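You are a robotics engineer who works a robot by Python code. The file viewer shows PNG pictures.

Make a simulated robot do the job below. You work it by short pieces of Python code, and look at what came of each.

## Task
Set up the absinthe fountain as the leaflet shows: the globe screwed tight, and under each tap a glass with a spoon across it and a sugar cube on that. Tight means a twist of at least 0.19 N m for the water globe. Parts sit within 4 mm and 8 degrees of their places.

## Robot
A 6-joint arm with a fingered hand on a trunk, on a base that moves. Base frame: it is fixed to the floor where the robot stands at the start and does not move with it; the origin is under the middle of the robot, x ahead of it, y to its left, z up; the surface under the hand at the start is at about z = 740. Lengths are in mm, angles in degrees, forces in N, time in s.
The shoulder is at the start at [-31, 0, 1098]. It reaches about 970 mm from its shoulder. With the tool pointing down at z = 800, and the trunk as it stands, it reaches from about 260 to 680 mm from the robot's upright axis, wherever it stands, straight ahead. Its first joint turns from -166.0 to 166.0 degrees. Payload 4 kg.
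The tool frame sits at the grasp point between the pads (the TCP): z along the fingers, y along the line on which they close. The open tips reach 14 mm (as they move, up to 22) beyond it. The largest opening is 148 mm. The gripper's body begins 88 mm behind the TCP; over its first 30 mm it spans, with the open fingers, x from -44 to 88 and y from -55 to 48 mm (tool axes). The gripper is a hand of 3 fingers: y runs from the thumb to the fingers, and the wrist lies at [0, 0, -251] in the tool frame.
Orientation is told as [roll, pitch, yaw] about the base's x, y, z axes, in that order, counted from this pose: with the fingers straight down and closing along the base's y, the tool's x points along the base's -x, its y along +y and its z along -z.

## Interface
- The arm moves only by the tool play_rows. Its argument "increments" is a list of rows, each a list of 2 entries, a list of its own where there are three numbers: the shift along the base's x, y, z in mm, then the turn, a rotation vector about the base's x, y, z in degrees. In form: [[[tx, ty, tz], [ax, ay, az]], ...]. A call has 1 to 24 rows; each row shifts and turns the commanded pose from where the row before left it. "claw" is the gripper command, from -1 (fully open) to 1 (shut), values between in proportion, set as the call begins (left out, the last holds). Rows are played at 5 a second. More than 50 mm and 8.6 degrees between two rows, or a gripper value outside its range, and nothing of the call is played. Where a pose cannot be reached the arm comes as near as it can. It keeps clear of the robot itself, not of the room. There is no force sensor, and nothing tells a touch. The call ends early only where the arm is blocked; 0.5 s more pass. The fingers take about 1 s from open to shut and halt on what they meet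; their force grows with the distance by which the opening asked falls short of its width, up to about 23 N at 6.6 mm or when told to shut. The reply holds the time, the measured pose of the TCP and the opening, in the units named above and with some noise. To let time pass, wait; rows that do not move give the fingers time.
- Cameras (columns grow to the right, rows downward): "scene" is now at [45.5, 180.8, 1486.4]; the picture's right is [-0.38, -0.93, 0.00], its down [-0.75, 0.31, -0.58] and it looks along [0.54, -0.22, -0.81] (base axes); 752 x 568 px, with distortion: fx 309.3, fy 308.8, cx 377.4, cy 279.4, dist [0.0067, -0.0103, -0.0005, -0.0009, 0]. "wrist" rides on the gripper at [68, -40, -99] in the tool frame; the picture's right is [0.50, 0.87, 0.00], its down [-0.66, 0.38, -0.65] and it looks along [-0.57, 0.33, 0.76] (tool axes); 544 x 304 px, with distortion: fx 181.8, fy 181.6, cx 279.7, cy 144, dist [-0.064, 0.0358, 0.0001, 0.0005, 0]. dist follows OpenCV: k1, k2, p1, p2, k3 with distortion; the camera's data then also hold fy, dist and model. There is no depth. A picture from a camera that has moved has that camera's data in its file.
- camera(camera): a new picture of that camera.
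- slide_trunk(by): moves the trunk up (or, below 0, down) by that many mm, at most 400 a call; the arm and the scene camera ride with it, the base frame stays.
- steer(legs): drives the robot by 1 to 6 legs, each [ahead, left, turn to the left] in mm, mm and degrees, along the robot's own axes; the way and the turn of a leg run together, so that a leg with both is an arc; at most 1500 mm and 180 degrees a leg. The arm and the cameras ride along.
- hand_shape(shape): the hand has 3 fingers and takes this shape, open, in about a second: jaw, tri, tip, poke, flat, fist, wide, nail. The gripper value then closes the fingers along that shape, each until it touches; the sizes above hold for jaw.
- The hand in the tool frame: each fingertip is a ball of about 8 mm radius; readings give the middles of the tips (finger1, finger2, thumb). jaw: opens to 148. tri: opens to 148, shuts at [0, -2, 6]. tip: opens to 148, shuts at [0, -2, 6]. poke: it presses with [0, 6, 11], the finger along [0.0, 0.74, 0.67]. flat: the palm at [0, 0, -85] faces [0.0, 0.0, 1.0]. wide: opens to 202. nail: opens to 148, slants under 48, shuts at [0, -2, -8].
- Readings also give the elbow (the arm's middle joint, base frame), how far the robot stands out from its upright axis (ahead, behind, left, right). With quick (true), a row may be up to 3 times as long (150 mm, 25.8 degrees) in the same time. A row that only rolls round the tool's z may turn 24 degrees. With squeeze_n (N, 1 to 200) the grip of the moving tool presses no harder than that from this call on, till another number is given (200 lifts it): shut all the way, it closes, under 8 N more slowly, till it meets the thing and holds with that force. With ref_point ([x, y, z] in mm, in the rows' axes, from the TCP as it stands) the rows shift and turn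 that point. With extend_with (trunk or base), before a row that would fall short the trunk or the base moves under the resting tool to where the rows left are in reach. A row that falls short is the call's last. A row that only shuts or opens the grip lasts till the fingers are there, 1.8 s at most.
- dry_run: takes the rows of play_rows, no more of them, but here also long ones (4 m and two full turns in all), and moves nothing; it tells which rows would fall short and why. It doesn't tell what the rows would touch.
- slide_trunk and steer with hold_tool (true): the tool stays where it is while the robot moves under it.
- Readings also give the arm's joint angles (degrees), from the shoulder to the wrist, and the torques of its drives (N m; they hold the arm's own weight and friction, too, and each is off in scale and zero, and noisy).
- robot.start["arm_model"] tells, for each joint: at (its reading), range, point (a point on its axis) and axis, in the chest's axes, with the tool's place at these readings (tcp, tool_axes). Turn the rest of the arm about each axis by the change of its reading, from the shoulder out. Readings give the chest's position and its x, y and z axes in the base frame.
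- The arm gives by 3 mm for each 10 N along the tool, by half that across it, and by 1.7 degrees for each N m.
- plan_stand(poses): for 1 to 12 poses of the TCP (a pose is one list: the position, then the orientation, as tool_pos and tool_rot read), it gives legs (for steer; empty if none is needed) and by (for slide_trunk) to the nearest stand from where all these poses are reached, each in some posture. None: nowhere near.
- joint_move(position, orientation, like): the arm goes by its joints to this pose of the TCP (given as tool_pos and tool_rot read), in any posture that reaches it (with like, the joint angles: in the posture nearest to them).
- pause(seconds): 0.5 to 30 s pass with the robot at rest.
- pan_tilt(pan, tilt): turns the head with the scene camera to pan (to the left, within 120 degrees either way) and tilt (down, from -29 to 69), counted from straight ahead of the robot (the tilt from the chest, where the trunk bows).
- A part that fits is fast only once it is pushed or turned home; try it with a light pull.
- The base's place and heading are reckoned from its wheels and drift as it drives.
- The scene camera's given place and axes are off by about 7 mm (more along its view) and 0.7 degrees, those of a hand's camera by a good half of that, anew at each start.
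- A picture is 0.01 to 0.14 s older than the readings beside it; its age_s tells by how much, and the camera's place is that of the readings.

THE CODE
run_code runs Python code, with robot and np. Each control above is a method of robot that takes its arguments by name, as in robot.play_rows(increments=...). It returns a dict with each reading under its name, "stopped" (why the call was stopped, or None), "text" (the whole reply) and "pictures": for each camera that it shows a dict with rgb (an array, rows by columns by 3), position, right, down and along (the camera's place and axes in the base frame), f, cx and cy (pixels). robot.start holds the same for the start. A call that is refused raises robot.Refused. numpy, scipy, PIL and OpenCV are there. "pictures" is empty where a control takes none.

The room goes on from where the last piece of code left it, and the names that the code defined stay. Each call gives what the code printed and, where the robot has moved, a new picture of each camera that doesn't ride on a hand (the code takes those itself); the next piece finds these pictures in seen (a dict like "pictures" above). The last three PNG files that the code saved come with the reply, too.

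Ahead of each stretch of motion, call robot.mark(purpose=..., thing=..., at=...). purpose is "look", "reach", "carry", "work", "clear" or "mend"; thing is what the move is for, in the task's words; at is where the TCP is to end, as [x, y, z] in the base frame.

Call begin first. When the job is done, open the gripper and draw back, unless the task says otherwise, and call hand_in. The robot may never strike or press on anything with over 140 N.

Request:
begin()

```text
The code runs in /workdir/runs/start0.
clock: 0.0
tool_pos: [418.9, 68.1, 1060.6]
tool_rot: [-0.1, 0.0, 0.1]
width: 147.9
shape: jaw
fingertips: [[70.8, 41.8, 5.5], [-71.3, 41.5, 6.3], [0.9, -81.7, 6.6]]
joint angles: [-9.5, 6.5, 0.0, 104.4, -1.7, 60.3, -79.8]
joint torques: [0.03, -13.13, -0.78, -6.84, -0.11, 0.1, -0.08]
elbow: [102.5, 10.3, 1447.6]
trunk travel left (down, up): [-250.0, 67.0]
robot x, y, heading: [0.8, -2.9, -0.1]
stands out: [501.0, 293.0, 353.0, 260.0]
chest position: [-60.1, -0.6, 1103.0]
chest axes: [[0.988, 0.0, -0.1541], [0.0, 1.0, 0.0], [0.1541, 0.0, 0.988]]
head pan, tilt: [-22.2, 54.4]
at 0 s; pictures: scene
```

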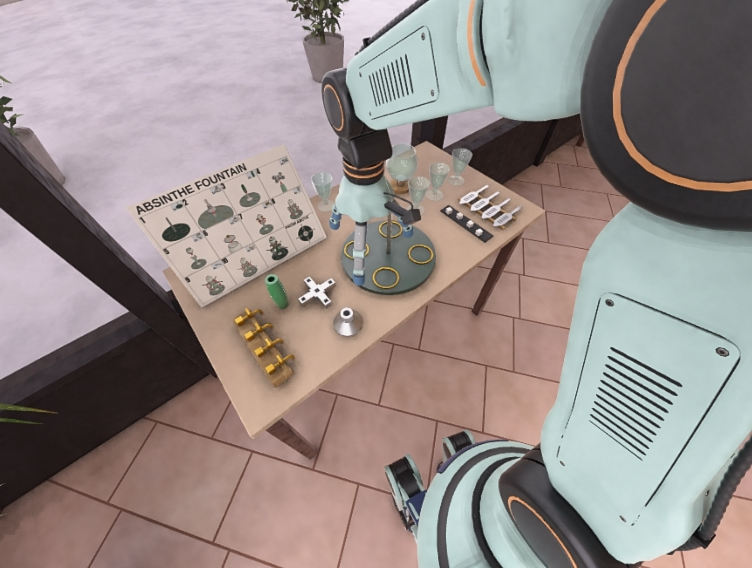

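```python
import numpy as np, cv2
from PIL import Image
print(robot.start.keys())
print(robot.start['text'])
print(robot.start['arm_model'])
r=robot.camera(camera='scene')
p=r['pictures']['scene']
print({k:v for k,v in p.items() if k!='rgb'})
S0=p
def crop(p,x0,y0,x1,y1,s,name):
    im=Image.fromarray(p['rgb'][y0:y1,x0:x1]).resize((int((x1-x0)*s),int((y1-y0)*s)),Image.BICUBIC)
    im.save(name)
crop(p,120,135,340,315,5,'a.png')
crop(p,220,130,560,400,4,'b.png')
r=robot.camera(camera='wrist')
p=r['pictures']['wrist'];W0=p
print({k:v for k,v in p.items() if k!='rgb'})
crop(p,0,0,544,304,2.5,'c.png')
```

```text
dict_keys(['stopped', 'text', 'clock', 'tool_pos', 'tool_rot', 'width', 'shape', 'fingertips', 'joint angles', 'joint torques', 'elbow', 'trunk travel left (down, up)', 'robot x, y, heading', 'stands out', 'chest position', 'chest axes', 'head pan, tilt', 'pictures', 'arm_model'])
clock: 0.0
tool_pos: [418.9, 68.1, 1060.6]
tool_rot: [-0.1, 0.0, 0.1]
width: 147.9
shape: jaw
fingertips: [[70.8, 41.8, 5.5], [-71.3, 41.5, 6.3], [0.9, -81.7, 6.6]]
joint angles: [-9.5, 6.5, 0.0, 104.4, -1.7, 60.3, -79.8]
joint torques: [0.03, -13.13, -0.78, -6.84, -0.11, 0.1, -0.08]
elbow: [102.5, 10.3, 1447.6]
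trunk travel left (down, up): [-250.0, 67.0]
robot x, y, heading: [0.8, -2.9, -0.1]
stands out: [501.0, 293.0, 353.0, 260.0]
chest position: [-60.1, -0.6, 1103.0]
chest axes: [[0.988, 0.0, -0.1541], [0.0, 1.0, 0.0], [0.1541, 0.0, 0.988]]
head pan, tilt: [-22.2, 54.4]
{'at': [-9.48, 6.49, 0.0, 104.42, -1.68, 60.34, -79.8], 'range': [[-164.0, 164.0], [-84.0, 118.0], [0.0, 0.0], [2.0, 147.0], [-164.0, 164.0], [-115.0, 115.0], [-172.0, 172.0]], 'point': [[30.0, 0.0, -167.5], [30.0, 0.0, 0.0], [42.5, 2.1, 111.6], [109.0, 13.2, 367.7], [224.3, 32.5, 363.7], [440.8, 68.6, 279.8], [451.6, 68.6, 210.7]], 'axis': [[0.0, 0.0, -1.0], [-0.1647, 0.9863, 0.0], [0.0, 0.0, 0.0], [-0.1647, 0.9863, 0.0], [0.9214, 0.1539, -0.357], [-0.175, 0.9842, -0.0274], [0.1543, 0.0, -0.988]], 'slides': [False, False, False, False, False, False, False], 'tcp': [479.5, 68.6, 32.2], 'tool_axes': [[-0.988, -0.0001, -0.1543], [-0.0001, 1.0, 0.0], [0.1543, 0.0, -0.988]]}
{'position': array([  45.5,  180.8, 1486.4]), 'right': array([-0.3774, -0.926 ,  0.    ]), 'down': array([-0.7534,  0.3071, -0.5815]), 'along': array([ 0.5385, -0.2195, -0.8136]), 'f': 309.3, 'cx': 377.4, 'cy': 279.4, 'fy': 308.8, 'dist': array([ 0.0067, -0.0103, -0.0005, -0.0009,  0.    ]), 'model': 'radial', 'age_s': 0.14}
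{'position': array([ 351.1,   30.1, 1159.5]), 'right': array([-0.5007,  0.8657, -0.001 ]), 'down': array([0.6554, 0.3798, 0.6528]), 'along': array([ 0.5655,  0.3262, -0.7575]), 'f': 181.8, 'cx': 279.7, 'cy': 144.0, 'fy': 181.6, 'dist': array([-0.064 ,  0.0358,  0.0001,  0.0005,  0.    ]), 'model': 'radial', 'age_s': 0.123}
at 0 s; pictures: a.png, b.png, c.png
```

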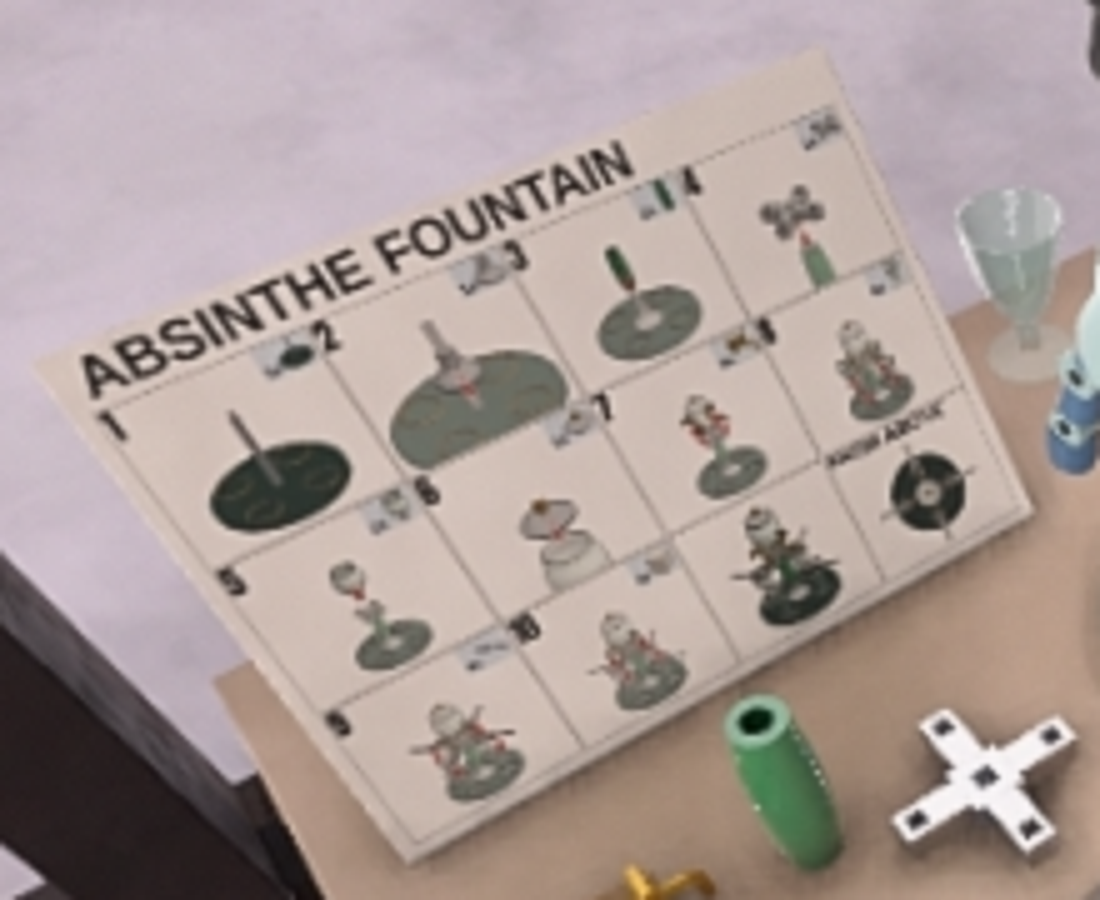

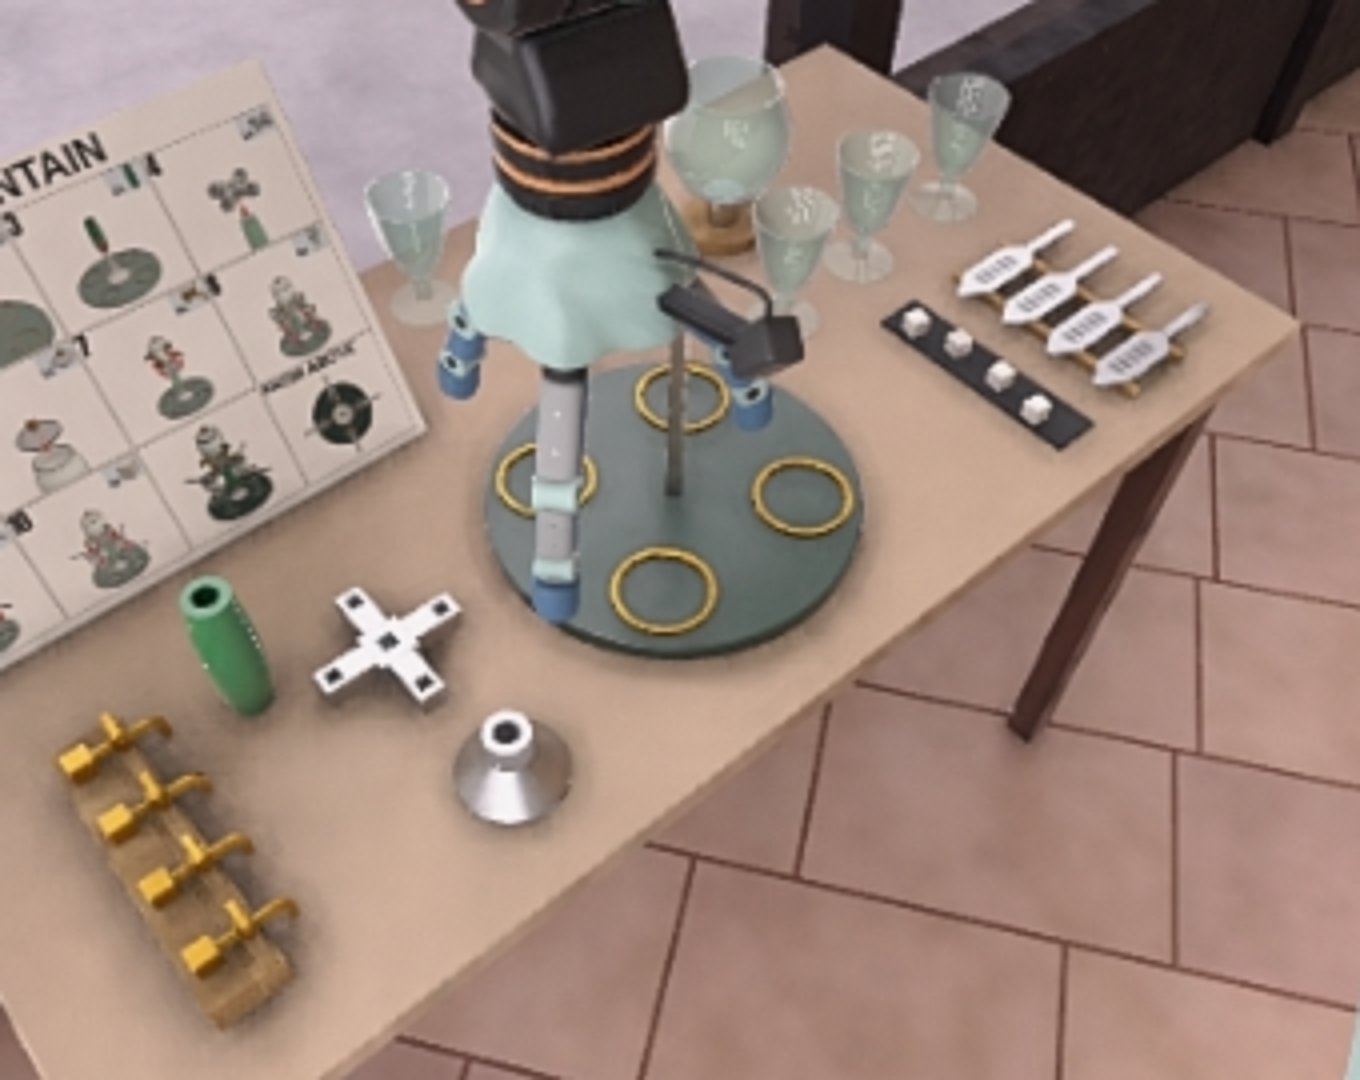

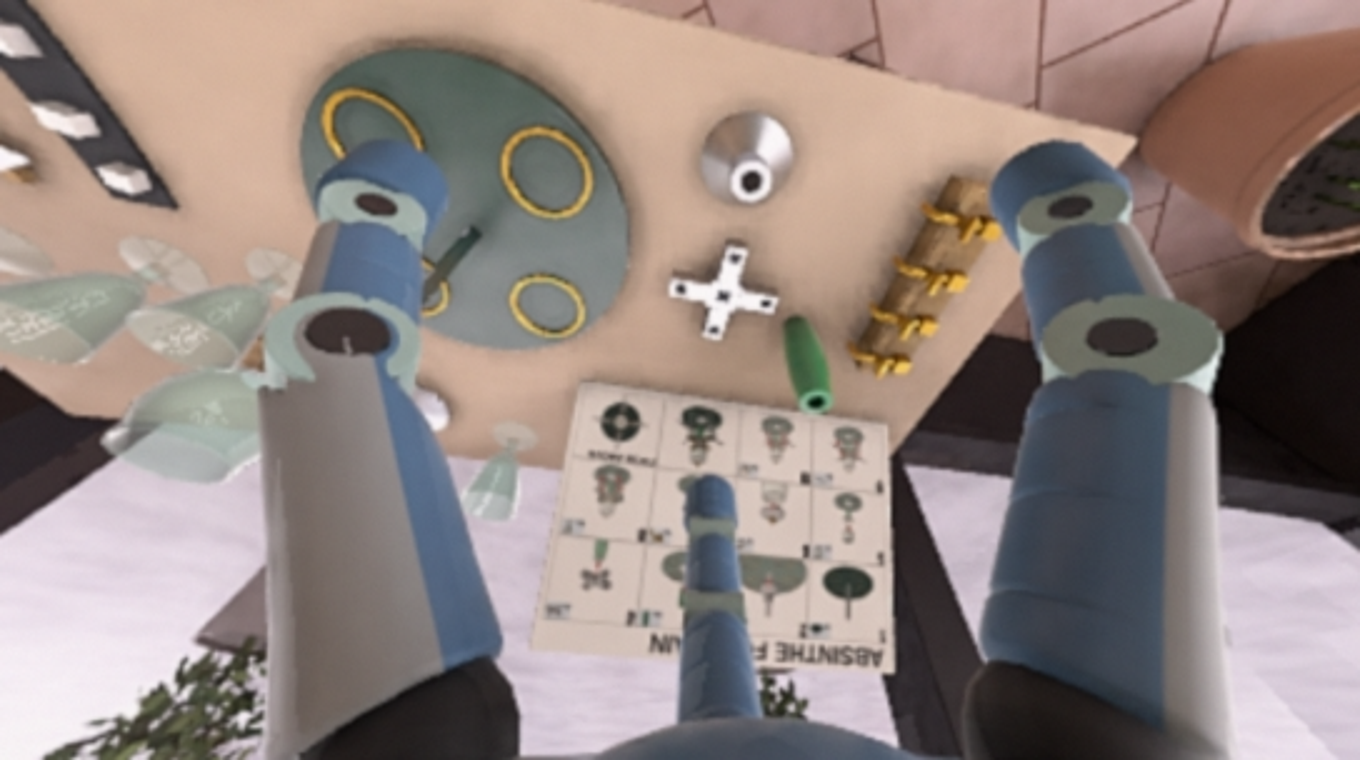

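```python
import time
from scipy.spatial.transform import Rotation as Rot
np.set_printoptions(precision=2,suppress=True,linewidth=150)
def Kd(p):
    return np.array([[p['f'],0,p['cx']],[0,p['fy'],p['cy']],[0,0,1.]]),np.array(p['dist'],float)
def Rc(p):
    R=np.stack([p['right'],p['down'],p['along']],1)
    u,s,vt=np.linalg.svd(R);return u@vt
def ray(p,uv):
    K,d=Kd(p)
    n=cv2.undistortPointsIter(np.array(uv,float).reshape(-1,1,2),K,d,None,None,(cv2.TERM_CRITERIA_COUNT|cv2.TERM_CRITERIA_EPS,50,1e-9)).reshape(-1,2)
    v=np.c_[n,np.ones(len(n))]@Rc(p).T
    return v/np.linalg.norm(v,axis=1,keepdims=True)
def bp(p,uv,z):
    v=ray(p,uv);o=np.array(p['position'],float)
    t=(z-o[2])/v[:,2]
    out=o+v*t[:,None]
    return out[0] if np.ndim(uv)==1 else out
def proj(p,X):
    K,d=Kd(p)
    Xc=(np.array(X,float).reshape(-1,3)-p['position'])@Rc(p)
    uv,_=cv2.projectPoints(Xc,np.zeros(3),np.zeros(3),K,d)
    uv=uv.reshape(-1,2)
    return uv[0] if np.ndim(X)==1 else uv
def tri(obs):
    A=np.zeros((3,3));b=np.zeros(3)
    for p,uv in obs:
        v=ray(p,uv)[0];M=np.eye(3)-np.outer(v,v);A+=M;b+=M@p['position']
    X=np.linalg.solve(A,b)
    return X,[np.round(proj(p,X)-uv,1) for p,uv in obs]
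def avg(cam,n=8):
    ps=[robot.camera(camera=cam)['pictures'][cam] for i in range(n)]
    p=dict(ps[0]);p['rgb']=np.clip(np.mean([q['rgb'].astype(float) for q in ps],0)+.5,0,255).astype(np.uint8)
    for k in ['position','right','down','along']: p[k]=np.mean([q[k] for q in ps],0)
    p['sd']=np.std([q['position'] for q in ps],0)
    return p
def ortho(p,x0,x1,y0,y1,z,s,name=None,grid=50):
    # top view: up=+x, left=+y
    xs=np.arange(x1,x0,-1/s);ys=np.arange(y1,y0,-1/s)
    X,Y=np.meshgrid(xs,ys,indexing='ij')
    P=np.stack([X,Y,np.full_like(X,z)],-1).reshape(-1,3)
    uv=proj(p,P).reshape(len(xs),len(ys),2).astype(np.float32)
    im=cv2.remap(p['rgb'],uv[...,0],uv[...,1],cv2.INTER_CUBIC)
    if grid:
        for x in np.arange(np.ceil(x0/grid)*grid,x1,grid):
            r=int(round((x1-x)*s));cv2.line(im,(0,r),(12,r),(255,0,0),1);cv2.putText(im,str(int(x)),(14,r+4),0,.4,(255,0,0),1)
            for y in np.arange(np.ceil(y0/grid)*grid,y1,grid):
                c=int(round((y1-y)*s));cv2.drawMarker(im,(c,r),(255,0,0),cv2.MARKER_CROSS,5,1)
        for y in np.arange(np.ceil(y0/grid)*grid,y1,grid):
            c=int(round((y1-y)*s));cv2.line(im,(c,0),(c,12),(255,0,0),1);cv2.putText(im,str(int(y)),(c-12,24),0,.4,(255,0,0),1)
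    if name: Image.fromarray(im).save(name)
    return im
t=time.time()
S0=avg('scene');W0=avg('wrist');print(time.time()-t,S0['sd'],W0['sd'])
ortho(S0,230,850,-620,560,740,1.2,'a.png')
ortho(W0,230,850,-620,560,740,1.2,'b.png')
crop(S0,120,135,340,315,6,'c.png')
print(robot.camera(camera='scene')['clock'] if 'clock' in robot.camera(camera='scene') else robot.camera(camera='scene').keys())
```

```text
12.338807344436646 [0. 0. 0.] [0. 0. 0.]
dict_keys(['stopped', 'text', 'taken', 'pictures'])
at 0 s; pictures: a.png, b.png, c.png
```

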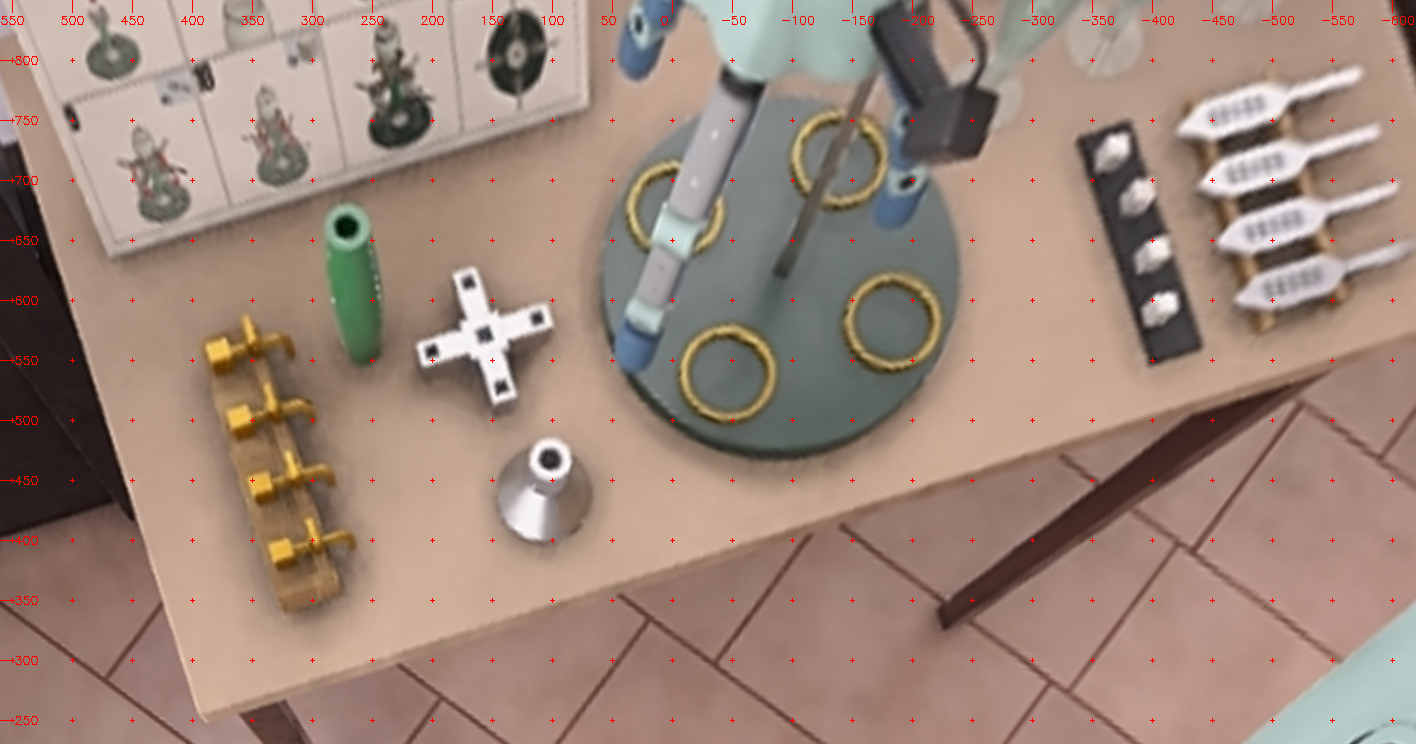

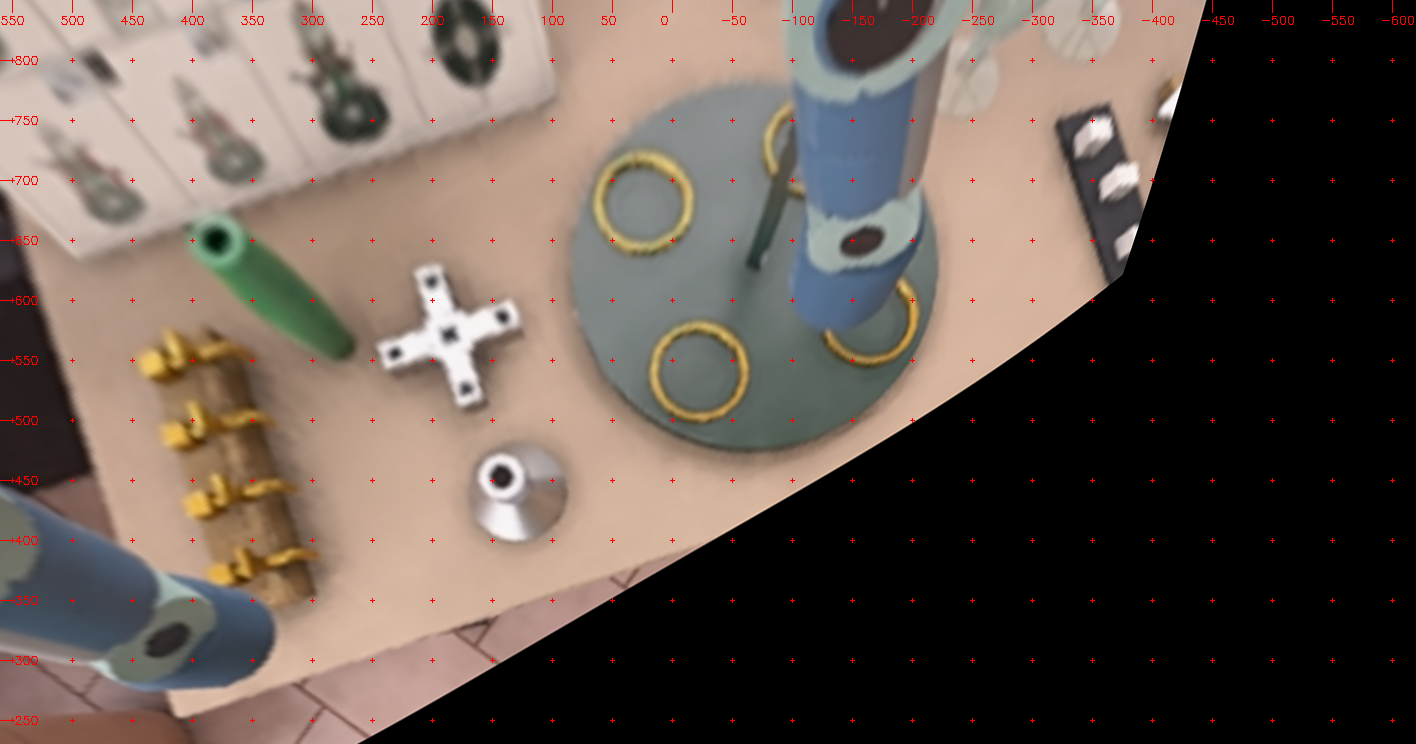

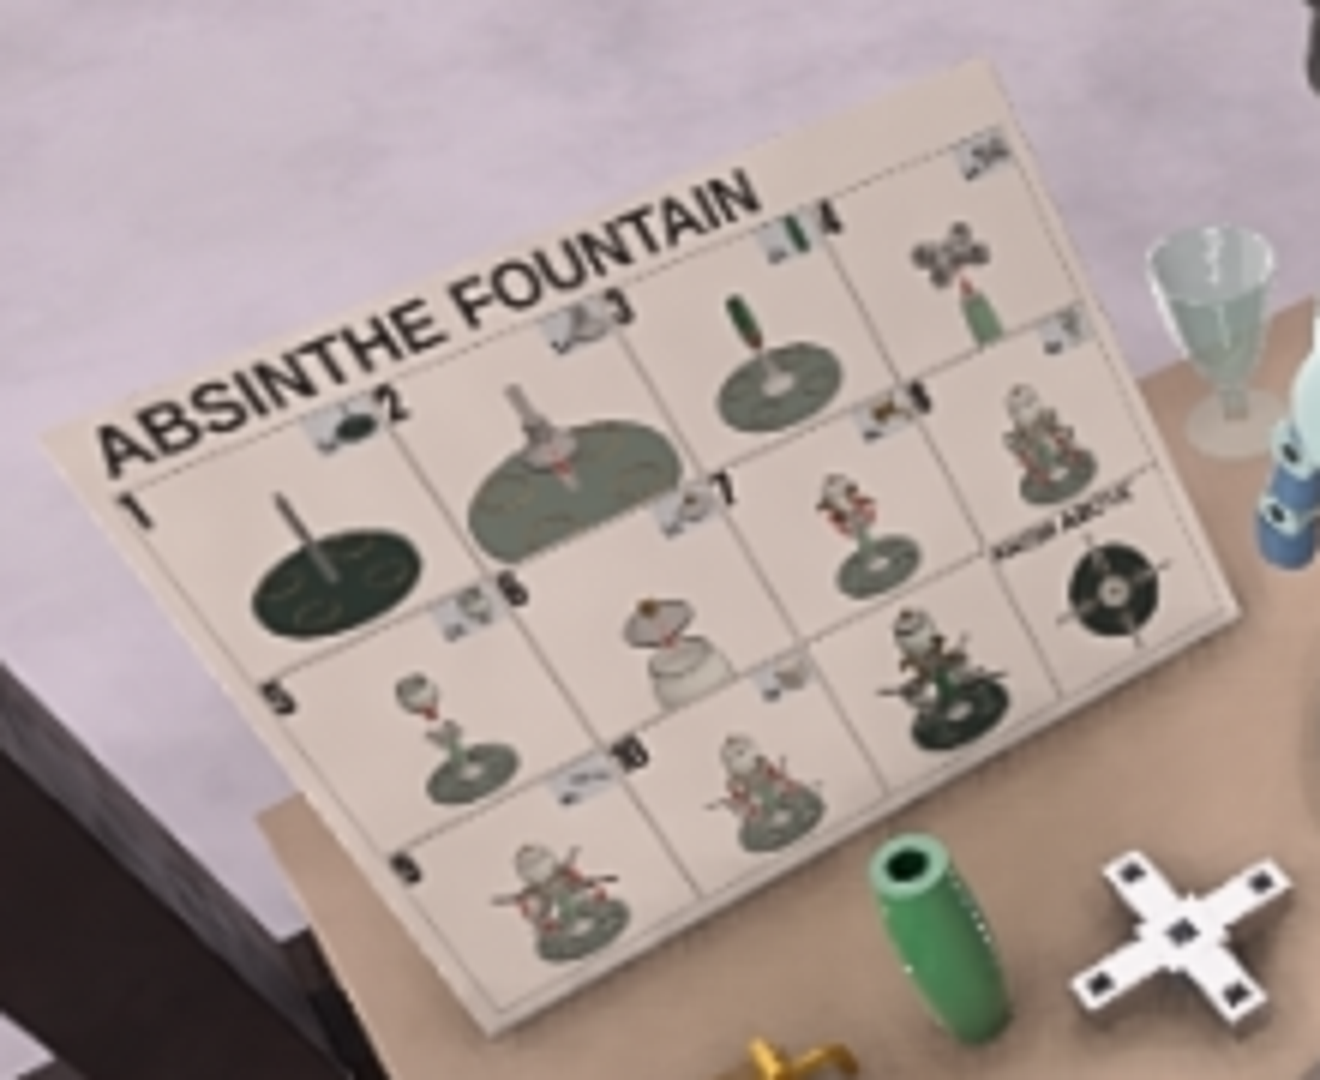

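```python
def B(x,y): return np.array([220+x/4-.5+.125,130+y/4-.5+.125])
th=np.radians(17.5);U=np.array([np.cos(th),np.sin(th),0]);V=np.array([-np.sin(th),np.cos(th),0])
for n,uv in dict(glassA=B(420,300),glassB=B(785,315),glassC=B(858,260),glassD=B(945,200),globestand=B(722,230),tabFR=B(828,45),tabNR=B(1300,325),tabNL=(251,435),tabFL=(163,271),rod=B(672,492),cone=B(512,772),col=B(248,695),cross=B(388,645)).items():
    X=bp(S0,uv,740);print(n,X,X@U,X@V)
print(bp(S0,(400,460),120),bp(S0,(455,435),120))
def Rtool(rot):
    return Rot.from_euler('xyz',rot,degrees=True).as_matrix()@np.diag([-1.,1,-1])
def rpy(R):
    return Rot.from_matrix(R@np.diag([-1.,1,-1])).as_euler('xyz',degrees=True)
st=robot.start
R=Rtool(st['tool_rot']);tp=np.array(st['tool_pos'])
tips=[tp+R@np.array(f) for f in st['fingertips']]
def show(p,x0,y0,x1,y1,s,name=None,pts=(),lines=(),ticks=True,gain=None):
    src=p['rgb']
    M=np.array([[s,0,-x0*s],[0,s,-y0*s]],float)
    im=cv2.warpAffine(src,M,(int((x1-x0)*s),int((y1-y0)*s)),flags=cv2.INTER_CUBIC)
    if gain: im=np.clip((im.astype(float)-gain[0])*255/(gain[1]-gain[0]),0,255).astype(np.uint8)
    im=np.ascontiguousarray(im)
    f=lambda uv:(int(round((uv[0]-x0)*s*16)),int(round((uv[1]-y0)*s*16)))
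    for q in pts:
        uv=proj(p,q) if len(q)==3 else q
        cv2.circle(im,f(uv),40,(255,0,0),-1,cv2.LINE_AA,4)
    for L in lines:
        L=np.array(L,float);uv=proj(p,L) if L.shape[1]==3 else L
        if np.abs(uv).max()>1e4: continue
        cv2.polylines(im,[np.array([f(q) for q in uv],np.int32)],False,(255,0,255),1,cv2.LINE_AA,4)
    if ticks:
        stp=10 if s>=4.5 else (20 if s>=2.4 else 50)
        for x in range(int(np.ceil(x0/stp)*stp),int(x1),stp):
            c=int((x-x0)*s);cv2.line(im,(c,0),(c,8),(0,0,255),1);cv2.putText(im,str(x),(c-12,20),0,.38,(0,0,255),1)
        for y in range(int(np.ceil(y0/stp)*stp),int(y1),stp):
            c=int((y-y0)*s);cv2.line(im,(0,c),(8,c),(0,0,255),1);cv2.putText(im,str(y),(10,c+4),0,.38,(0,0,255),1)
    if name: Image.fromarray(im).save(name)
    return im
def circ(c,r,n=48,ax=None):
    a=np.linspace(0,2*np.pi,n+1)
    d=np.stack([np.cos(a),np.sin(a),0*a],1)*r
    if ax is not None: d=d@np.array(ax).T
    return np.array(c,float)+d
show(S0,290,130,530,300,5,'a.png',pts=tips)
show(W0,0,0,544,304,2.5,'b.png',pts=tips)
show(S0,360,180,752,568,3,'c.png',lines=[circ([0,0,z],150) for z in (300,740)]+[[[0,0,0],[0,0,740]]])
```

```text
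glassA [916.19  29.98 740.  ] 882.8008401418399 -246.90897754705233
glassB [ 775.23 -264.11  740.  ] 659.92657863678 -484.99954892445464
glassC [ 816.87 -359.61  740.  ] 670.9274588059795 -588.6043071310243
glassD [ 863.52 -479.33  740.  ] 679.4111953173702 -716.8106016067228
globestand [ 903.53 -261.5   740.  ] 783.075751746288 -521.0950878950312
tabFR [1146.57 -499.95  740.  ] 943.169092391508 -821.5909412395366
tabNR [ 592.06 -678.6   740.  ] 360.60031314332383 -825.2335632942643
tabNL [256.72 391.8  740.  ] 362.65947229157405 296.47165211584456
tabFL [812.25 566.59 740.  ] 945.0298074316981 296.11909831724876
rod [623.83 -89.84 740.  ] 567.9444451449525 -273.2741121003618
cone [436.94 107.91 740.  ] 449.1704940998806 -28.47514889310392
col [564.19 259.65 740.  ] 616.1594268570598 77.98105959889047
cross [567.95 157.35 740.  ] 588.9833637446551 -20.723169724755124
[128.66  53.08 120.  ] [ 124.52 -186.27  120.  ]
at 0 s; pictures: a.png, b.png, c.png
```

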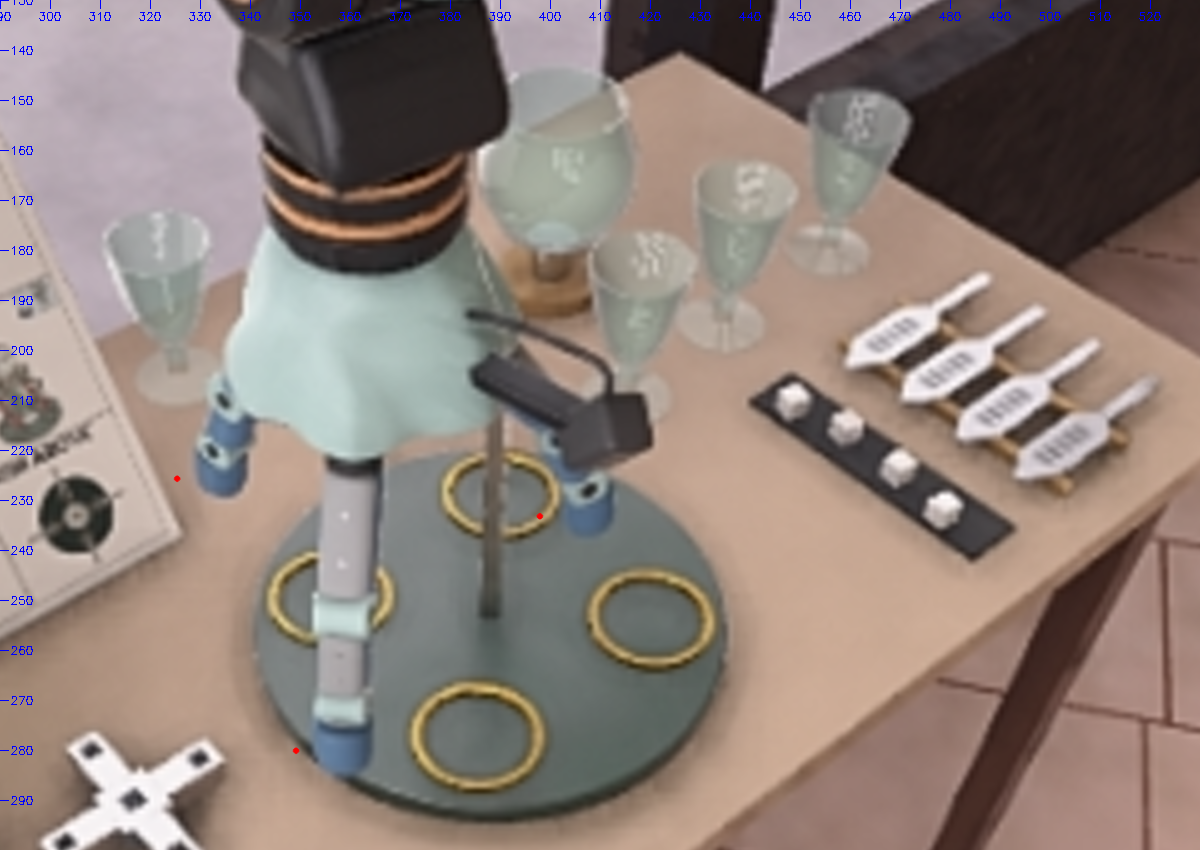

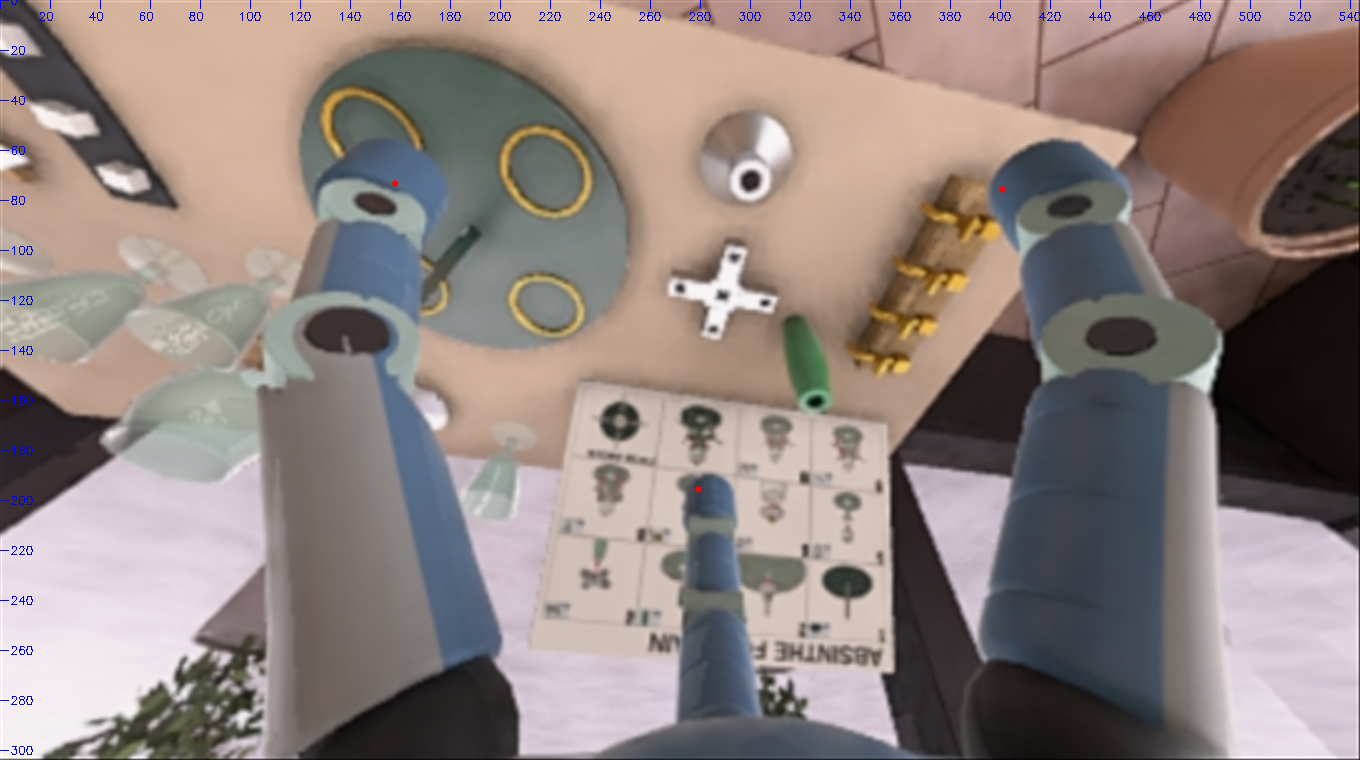

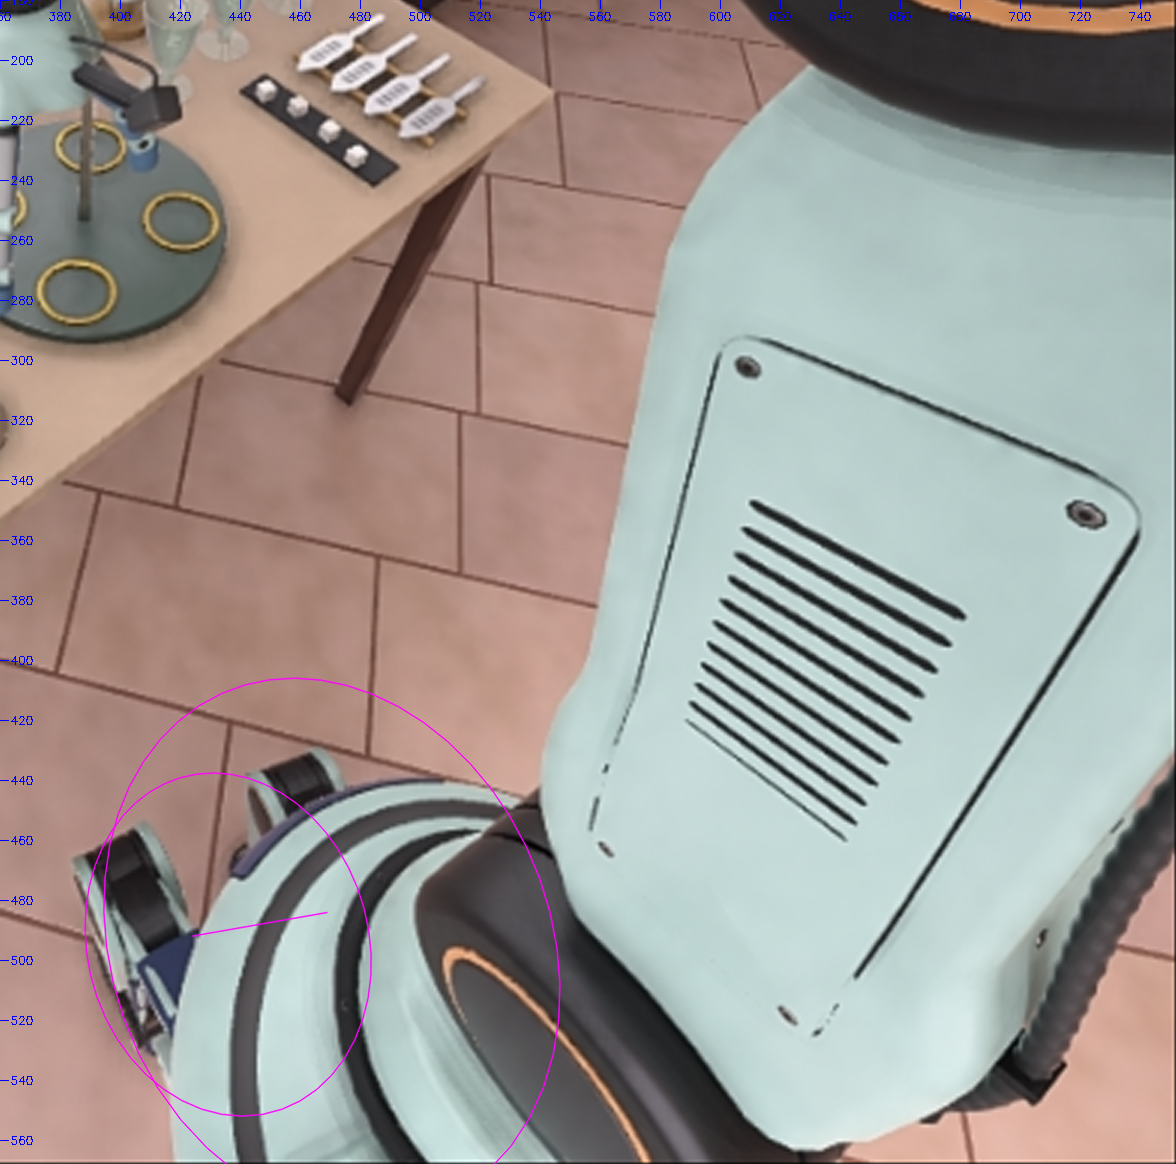

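```python
from scipy.optimize import least_squares
AM=st['arm_model'];Q0=np.array(AM['at']);AP=np.array(AM['point']);AA=np.array(AM['axis']);RG=np.array(AM['range'])
JI=[0,1,3,4,5,6]
AAn=AA/np.maximum(np.linalg.norm(AA,axis=1,keepdims=True),1e-9)
TA=np.array(AM['tool_axes']).T
def rodr(a,t):
    K=np.array([[0,-a[2],a[1]],[a[2],0,-a[0]],[-a[1],a[0],0]]);return np.eye(3)+np.sin(t)*K+(1-np.cos(t))*K@K
def fk(q,full=False):
    R=np.eye(3);t=np.zeros(3);pts=[];axs=[]
    for j in JI:
        pts.append(R@AP[j]+t);axs.append(R@AAn[j])
        Rj=rodr(AAn[j],np.radians(q[j]-Q0[j]))
        t=t+R@(AP[j]-Rj@AP[j]);R=R@Rj
    P=R@np.array(AM['tcp'])+t
    if full: return P,R@TA,np.array(pts),np.array(axs)
    return P,R@TA
def ik(P,R,q0,chest,it=60):
    cp,cR=chest
    Pl=cR.T@(np.array(P)-cp);Rl=cR.T@R
    q=np.array(q0,float)
    for i in range(it):
        p,r,pts,axs=fk(q,True)
        e=np.r_[Pl-p,Rot.from_matrix(Rl@r.T).as_rotvec()*300]
        if np.linalg.norm(e)<.05: break
        J=np.vstack([np.cross(axs,p-pts).T,axs.T*300])
        dq=np.degrees(np.linalg.solve(J.T@J+100*np.eye(6),J.T@e))
        dq*=min(1,20/np.abs(dq).max())
        q[JI]=np.clip(q[JI]+dq,RG[JI,0],RG[JI,1])
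    return q,np.linalg.norm(e)
def Rz(a): return Rot.from_euler('z',a,degrees=True).as_matrix()
def Rx(a): return Rot.from_euler('x',a,degrees=True).as_matrix()
def Ry(a): return Rot.from_euler('y',a,degrees=True).as_matrix()
D0=np.diag([-1.,1,-1])
def chest_of(r): return np.array(r['chest position']),np.array(r['chest axes']).T
ch0=chest_of(st)
print(ik(tp,R,Q0+5*np.array([1,1,0,1,1,1,1]),ch0))
def T2W(u,v,z): return U*u+V*v+np.array([0,0,z])
def tiltR(yaw,az,t):
    # hand leans out toward azimuth az by t
    ax=np.array([-np.sin(np.radians(az)),np.cos(np.radians(az)),0])
    return rodr(ax,np.radians(t))@Rz(yaw)@D0
F=T2W(570,-250,0)
def test(u0,v0,hd,dz=0):
    o=T2W(u0,v0,dz);ch=(o+Rz(hd)@ch0[0],Rz(hd)@ch0[1])
    L={}
    for n,(u,v,z) in dict(cone=(449,-10,785),col=(616,98,850),tap1=(420,190,780),tap4=(640,200,780),globe=(783,-500,880),lid=(850,-350,770),sp1=(440,-720,760),sp4=(600,-720,760),top=(570,-250,1130)).items():
        L[n]=(T2W(u,v,z),tiltR(hd,0,0))
    for n,(u,v,z) in dict(gA=(883,-227,865),gD=(679,-697,865)).items():
        P=T2W(u,v,z);az=np.degrees(np.arctan2(*(o-P)[1::-1]));L[n]=(P,tiltR(hd,az,35))
    for k in range(4):
        az=62+90*k;e=Rz(az)[:,0]
        L['g%d'%k]=(F+e*105+[0,0,880],tiltR(hd,az,35))
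        L['gout%d'%k]=(F+e*190+[0,0,930],tiltR(hd,az,35))
        L['t%d'%k]=(F+e*80+[0,0,990],tiltR(hd,az,45))
    for n,(P,R) in L.items():
        b=np.degrees(np.arctan2(*(P-o)[1::-1]))-hd
        q,e=ik(P,R,[-b,20,0,90,0,60,-80-b],ch)
        p,r,pts,axs=fk(q,True);el=ch0[0]+ch0[1]@pts[2]
        print(n,np.round(q[JI]),round(e,1),'elbow',np.round(el),'d head',round(np.linalg.norm(el-S0['position'])))
test(190,-250,35)
```

```text
(array([ -9.55,   6.56,   0.  , 104.38,  -1.8 ,  60.34, -79.77]), np.float64(0.0005064994026349666))
cone [-23.  31. 128. -15.  13. -52.] 0.0 elbow [ 222.   88. 1363.] d head 234
col [-21.  40.  86.  -4.  45. -66.] 0.0 elbow [ 260.   96. 1317.] d head 287
tap1 [-42.  43. 100. -12.  31. -38.] 0.0 elbow [ 216.  191. 1308.] d head 247
tap4 [-26.  60.  58.  -5.  54. -61.] 0.0 elbow [ 298.  151. 1202.] d head 381
globe [  39.   53.   58.    6.   63. -132.] 0.0 elbow [ 245. -203. 1255.] d head 491
lid [  25.   68.   42.    4.   62. -117.] 0.0 elbow [ 310. -152. 1151.] d head 541
sp1 [  75.   52.   94.   16.   32. -172.] 34.8 elbow [  82. -308. 1283.] d head 531
sp4 [  63.   62.   67.   11.   48. -160.] 0.0 elbow [ 147. -311. 1216.] d head 570
top [  18.   -3.  105.    3.   69. -109.] 0.0 elbow [  44.   -6. 1467.] d head 188
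gA [  15.   43.   86.   10.    7. -113.] 0.0 elbow [ 279.  -73. 1300.] d head 392
gD [  57.   42.   97. -105.   -4.  -38.] 0.0 elbow [ 159. -235. 1325.] d head 460
g0 [  0.  46.  76. -15.  81. -83.] 0.0 elbow [ 298.   -1. 1283.] d head 372
gout0 [ -3.  56.  46. -14. 101. -85.] 0.0 elbow [ 324.   18. 1224.] d head 416
t0 [ -0.  40.  73. -19. 100. -86.] 0.0 elbow [ 277.    1. 1315.] d head 339
g1 [-21.  18. 143. -82.  38.   9.] 0.0 elbow [ 162.   54. 1417.] d head 185
gout1 [-38.  10. 142. -60.  48.   0.] 0.0 elbow [ 105.   63. 1444.] d head 139
t1 [-24.   3. 142. -71.  52.  -8.] 0.0 elbow [  79.   22. 1458.] d head 164
g2 [  53.   20.  146.   89.   41. -172.] 290.3 elbow [ 118. -130. 1419.] d head 326
gout2 [  71.   12.  146.   65.   49. -172.] 246.3 elbow [  61. -110. 1447.] d head 294
t2 [  57.    4.  145.   76.   54. -172.] 195.3 elbow [  62.  -55. 1459.] d head 238
g3 [  34.   46.   78.   21.   81. -134.] 0.0 elbow [ 249. -166. 1288.] d head 449
gout3 [  38.   55.   51.   19.   99. -131.] 0.0 elbow [ 255. -202. 1237.] d head 503
t3 [  35.   40.   75.   24.   99. -132.] 0.0 elbow [ 230. -156. 1321.] d head 418
at 0 s; pictures: none, as the robot has not moved
```

```python
print(bp(W0,(170,163),760)@np.c_[U,V])
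o=T2W(165,-250,0)
robot.mark(purpose='reach',thing='fountain foot',at=list(o+Rz(35)@tp))
r=robot.steer(legs=[[167.6,-254,35]])
print(r['text'])
S1=avg('scene',4);W1=avg('wrist',4);r1=r
show(W1,0,0,544,304,2.5,'b.png')
```

```text
[ 838.09 -334.19]
clock: 2.9
tool_pos: [526.8, 116.9, 1061.1]
tool_rot: [0.0, 0.0, 35.6]
width: 147.9
shape: jaw
fingertips: [[70.8, 41.8, 5.5], [-71.3, 41.5, 6.3], [0.9, -81.7, 6.6]]
joint angles: [-9.5, 6.5, 0.0, 104.4, -1.7, 60.3, -79.8]
joint torques: [0.04, -13.57, -0.4, -6.51, -0.04, 0.04, -0.05]
elbow: [301.1, -109.3, 1450.1]
trunk travel left (down, up): [-250.0, 67.0]
robot x, y, heading: [231.2, -183.0, 35.6]
stands out: [501.0, 293.0, 354.0, 260.0]
chest position: [178.1, -217.8, 1102.8]
chest axes: [[0.8021, 0.577, -0.1539], [-0.584, 0.8117, -0.0003], [0.1248, 0.0901, 0.9881]]
head pan, tilt: [-22.2, 54.4]
at 3 s; pictures: scene, b.png
```

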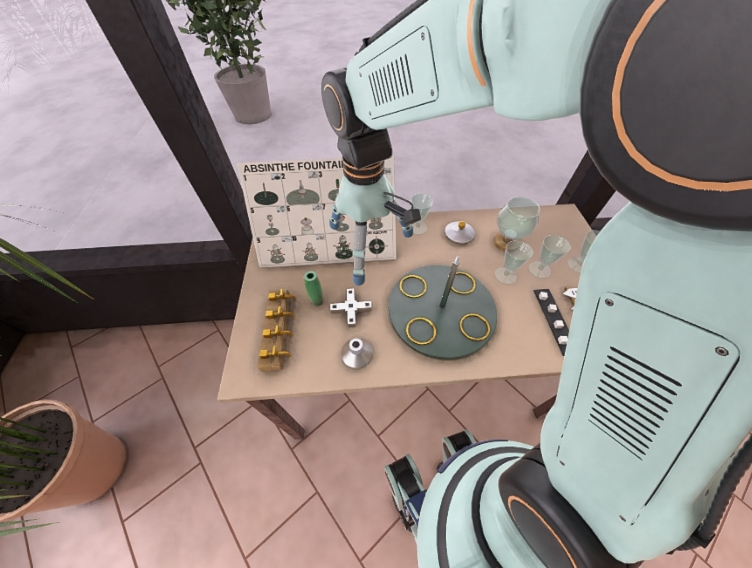

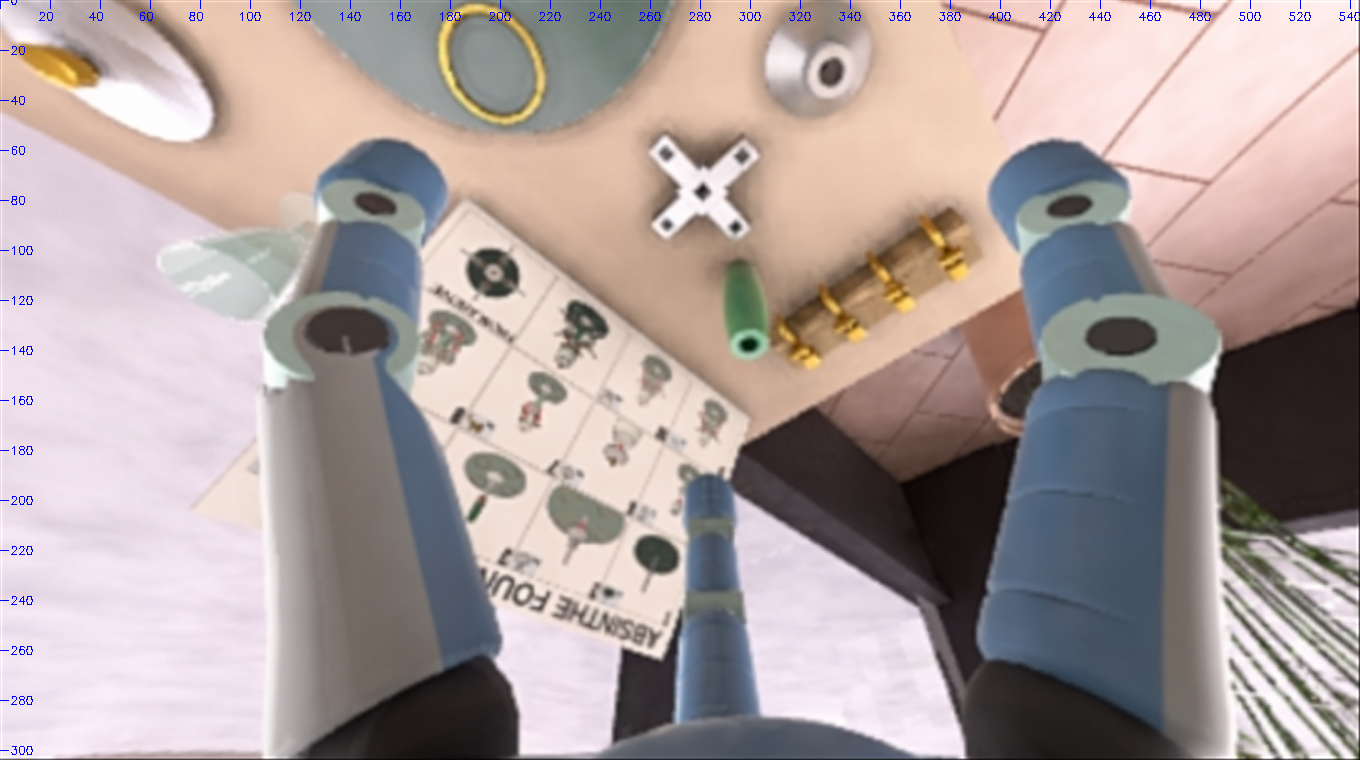

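```python
show(S1,380,185,600,365,6,'a.png')
show(S1,240,255,390,385,8,'b.png')
# leaflet rectified from wrist
def rectify(p,quad,w,h):
    # quad: TL,TR,BR,BL pixels
    K,d=Kd(p)
    n=cv2.undistortPoints(np.array(quad,float).reshape(-1,1,2),K,d).reshape(-1,2)
    H=cv2.getPerspectiveTransform(np.float32([[0,0],[w,0],[w,h],[0,h]]),np.float32(n))
    g=np.stack(np.meshgrid(np.arange(w),np.arange(h)),-1).reshape(-1,1,2).astype(float)
    m=cv2.perspectiveTransform(g,H).reshape(-1,2)
    uv,_=cv2.projectPoints(np.c_[m,np.ones(len(m))],np.zeros(3),np.zeros(3),K,d)
    uv=uv.reshape(h,w,2).astype(np.float32)
    return cv2.remap(p['rgb'],uv[...,0],uv[...,1],cv2.INTER_LANCZOS4)
Image.fromarray(rectify(W1,[(265,263.5),(76,203),(187,80),(300,166)],1300,1000)).save('c.png')
```

```text
at 3 s; pictures: a.png, b.png, c.png
```

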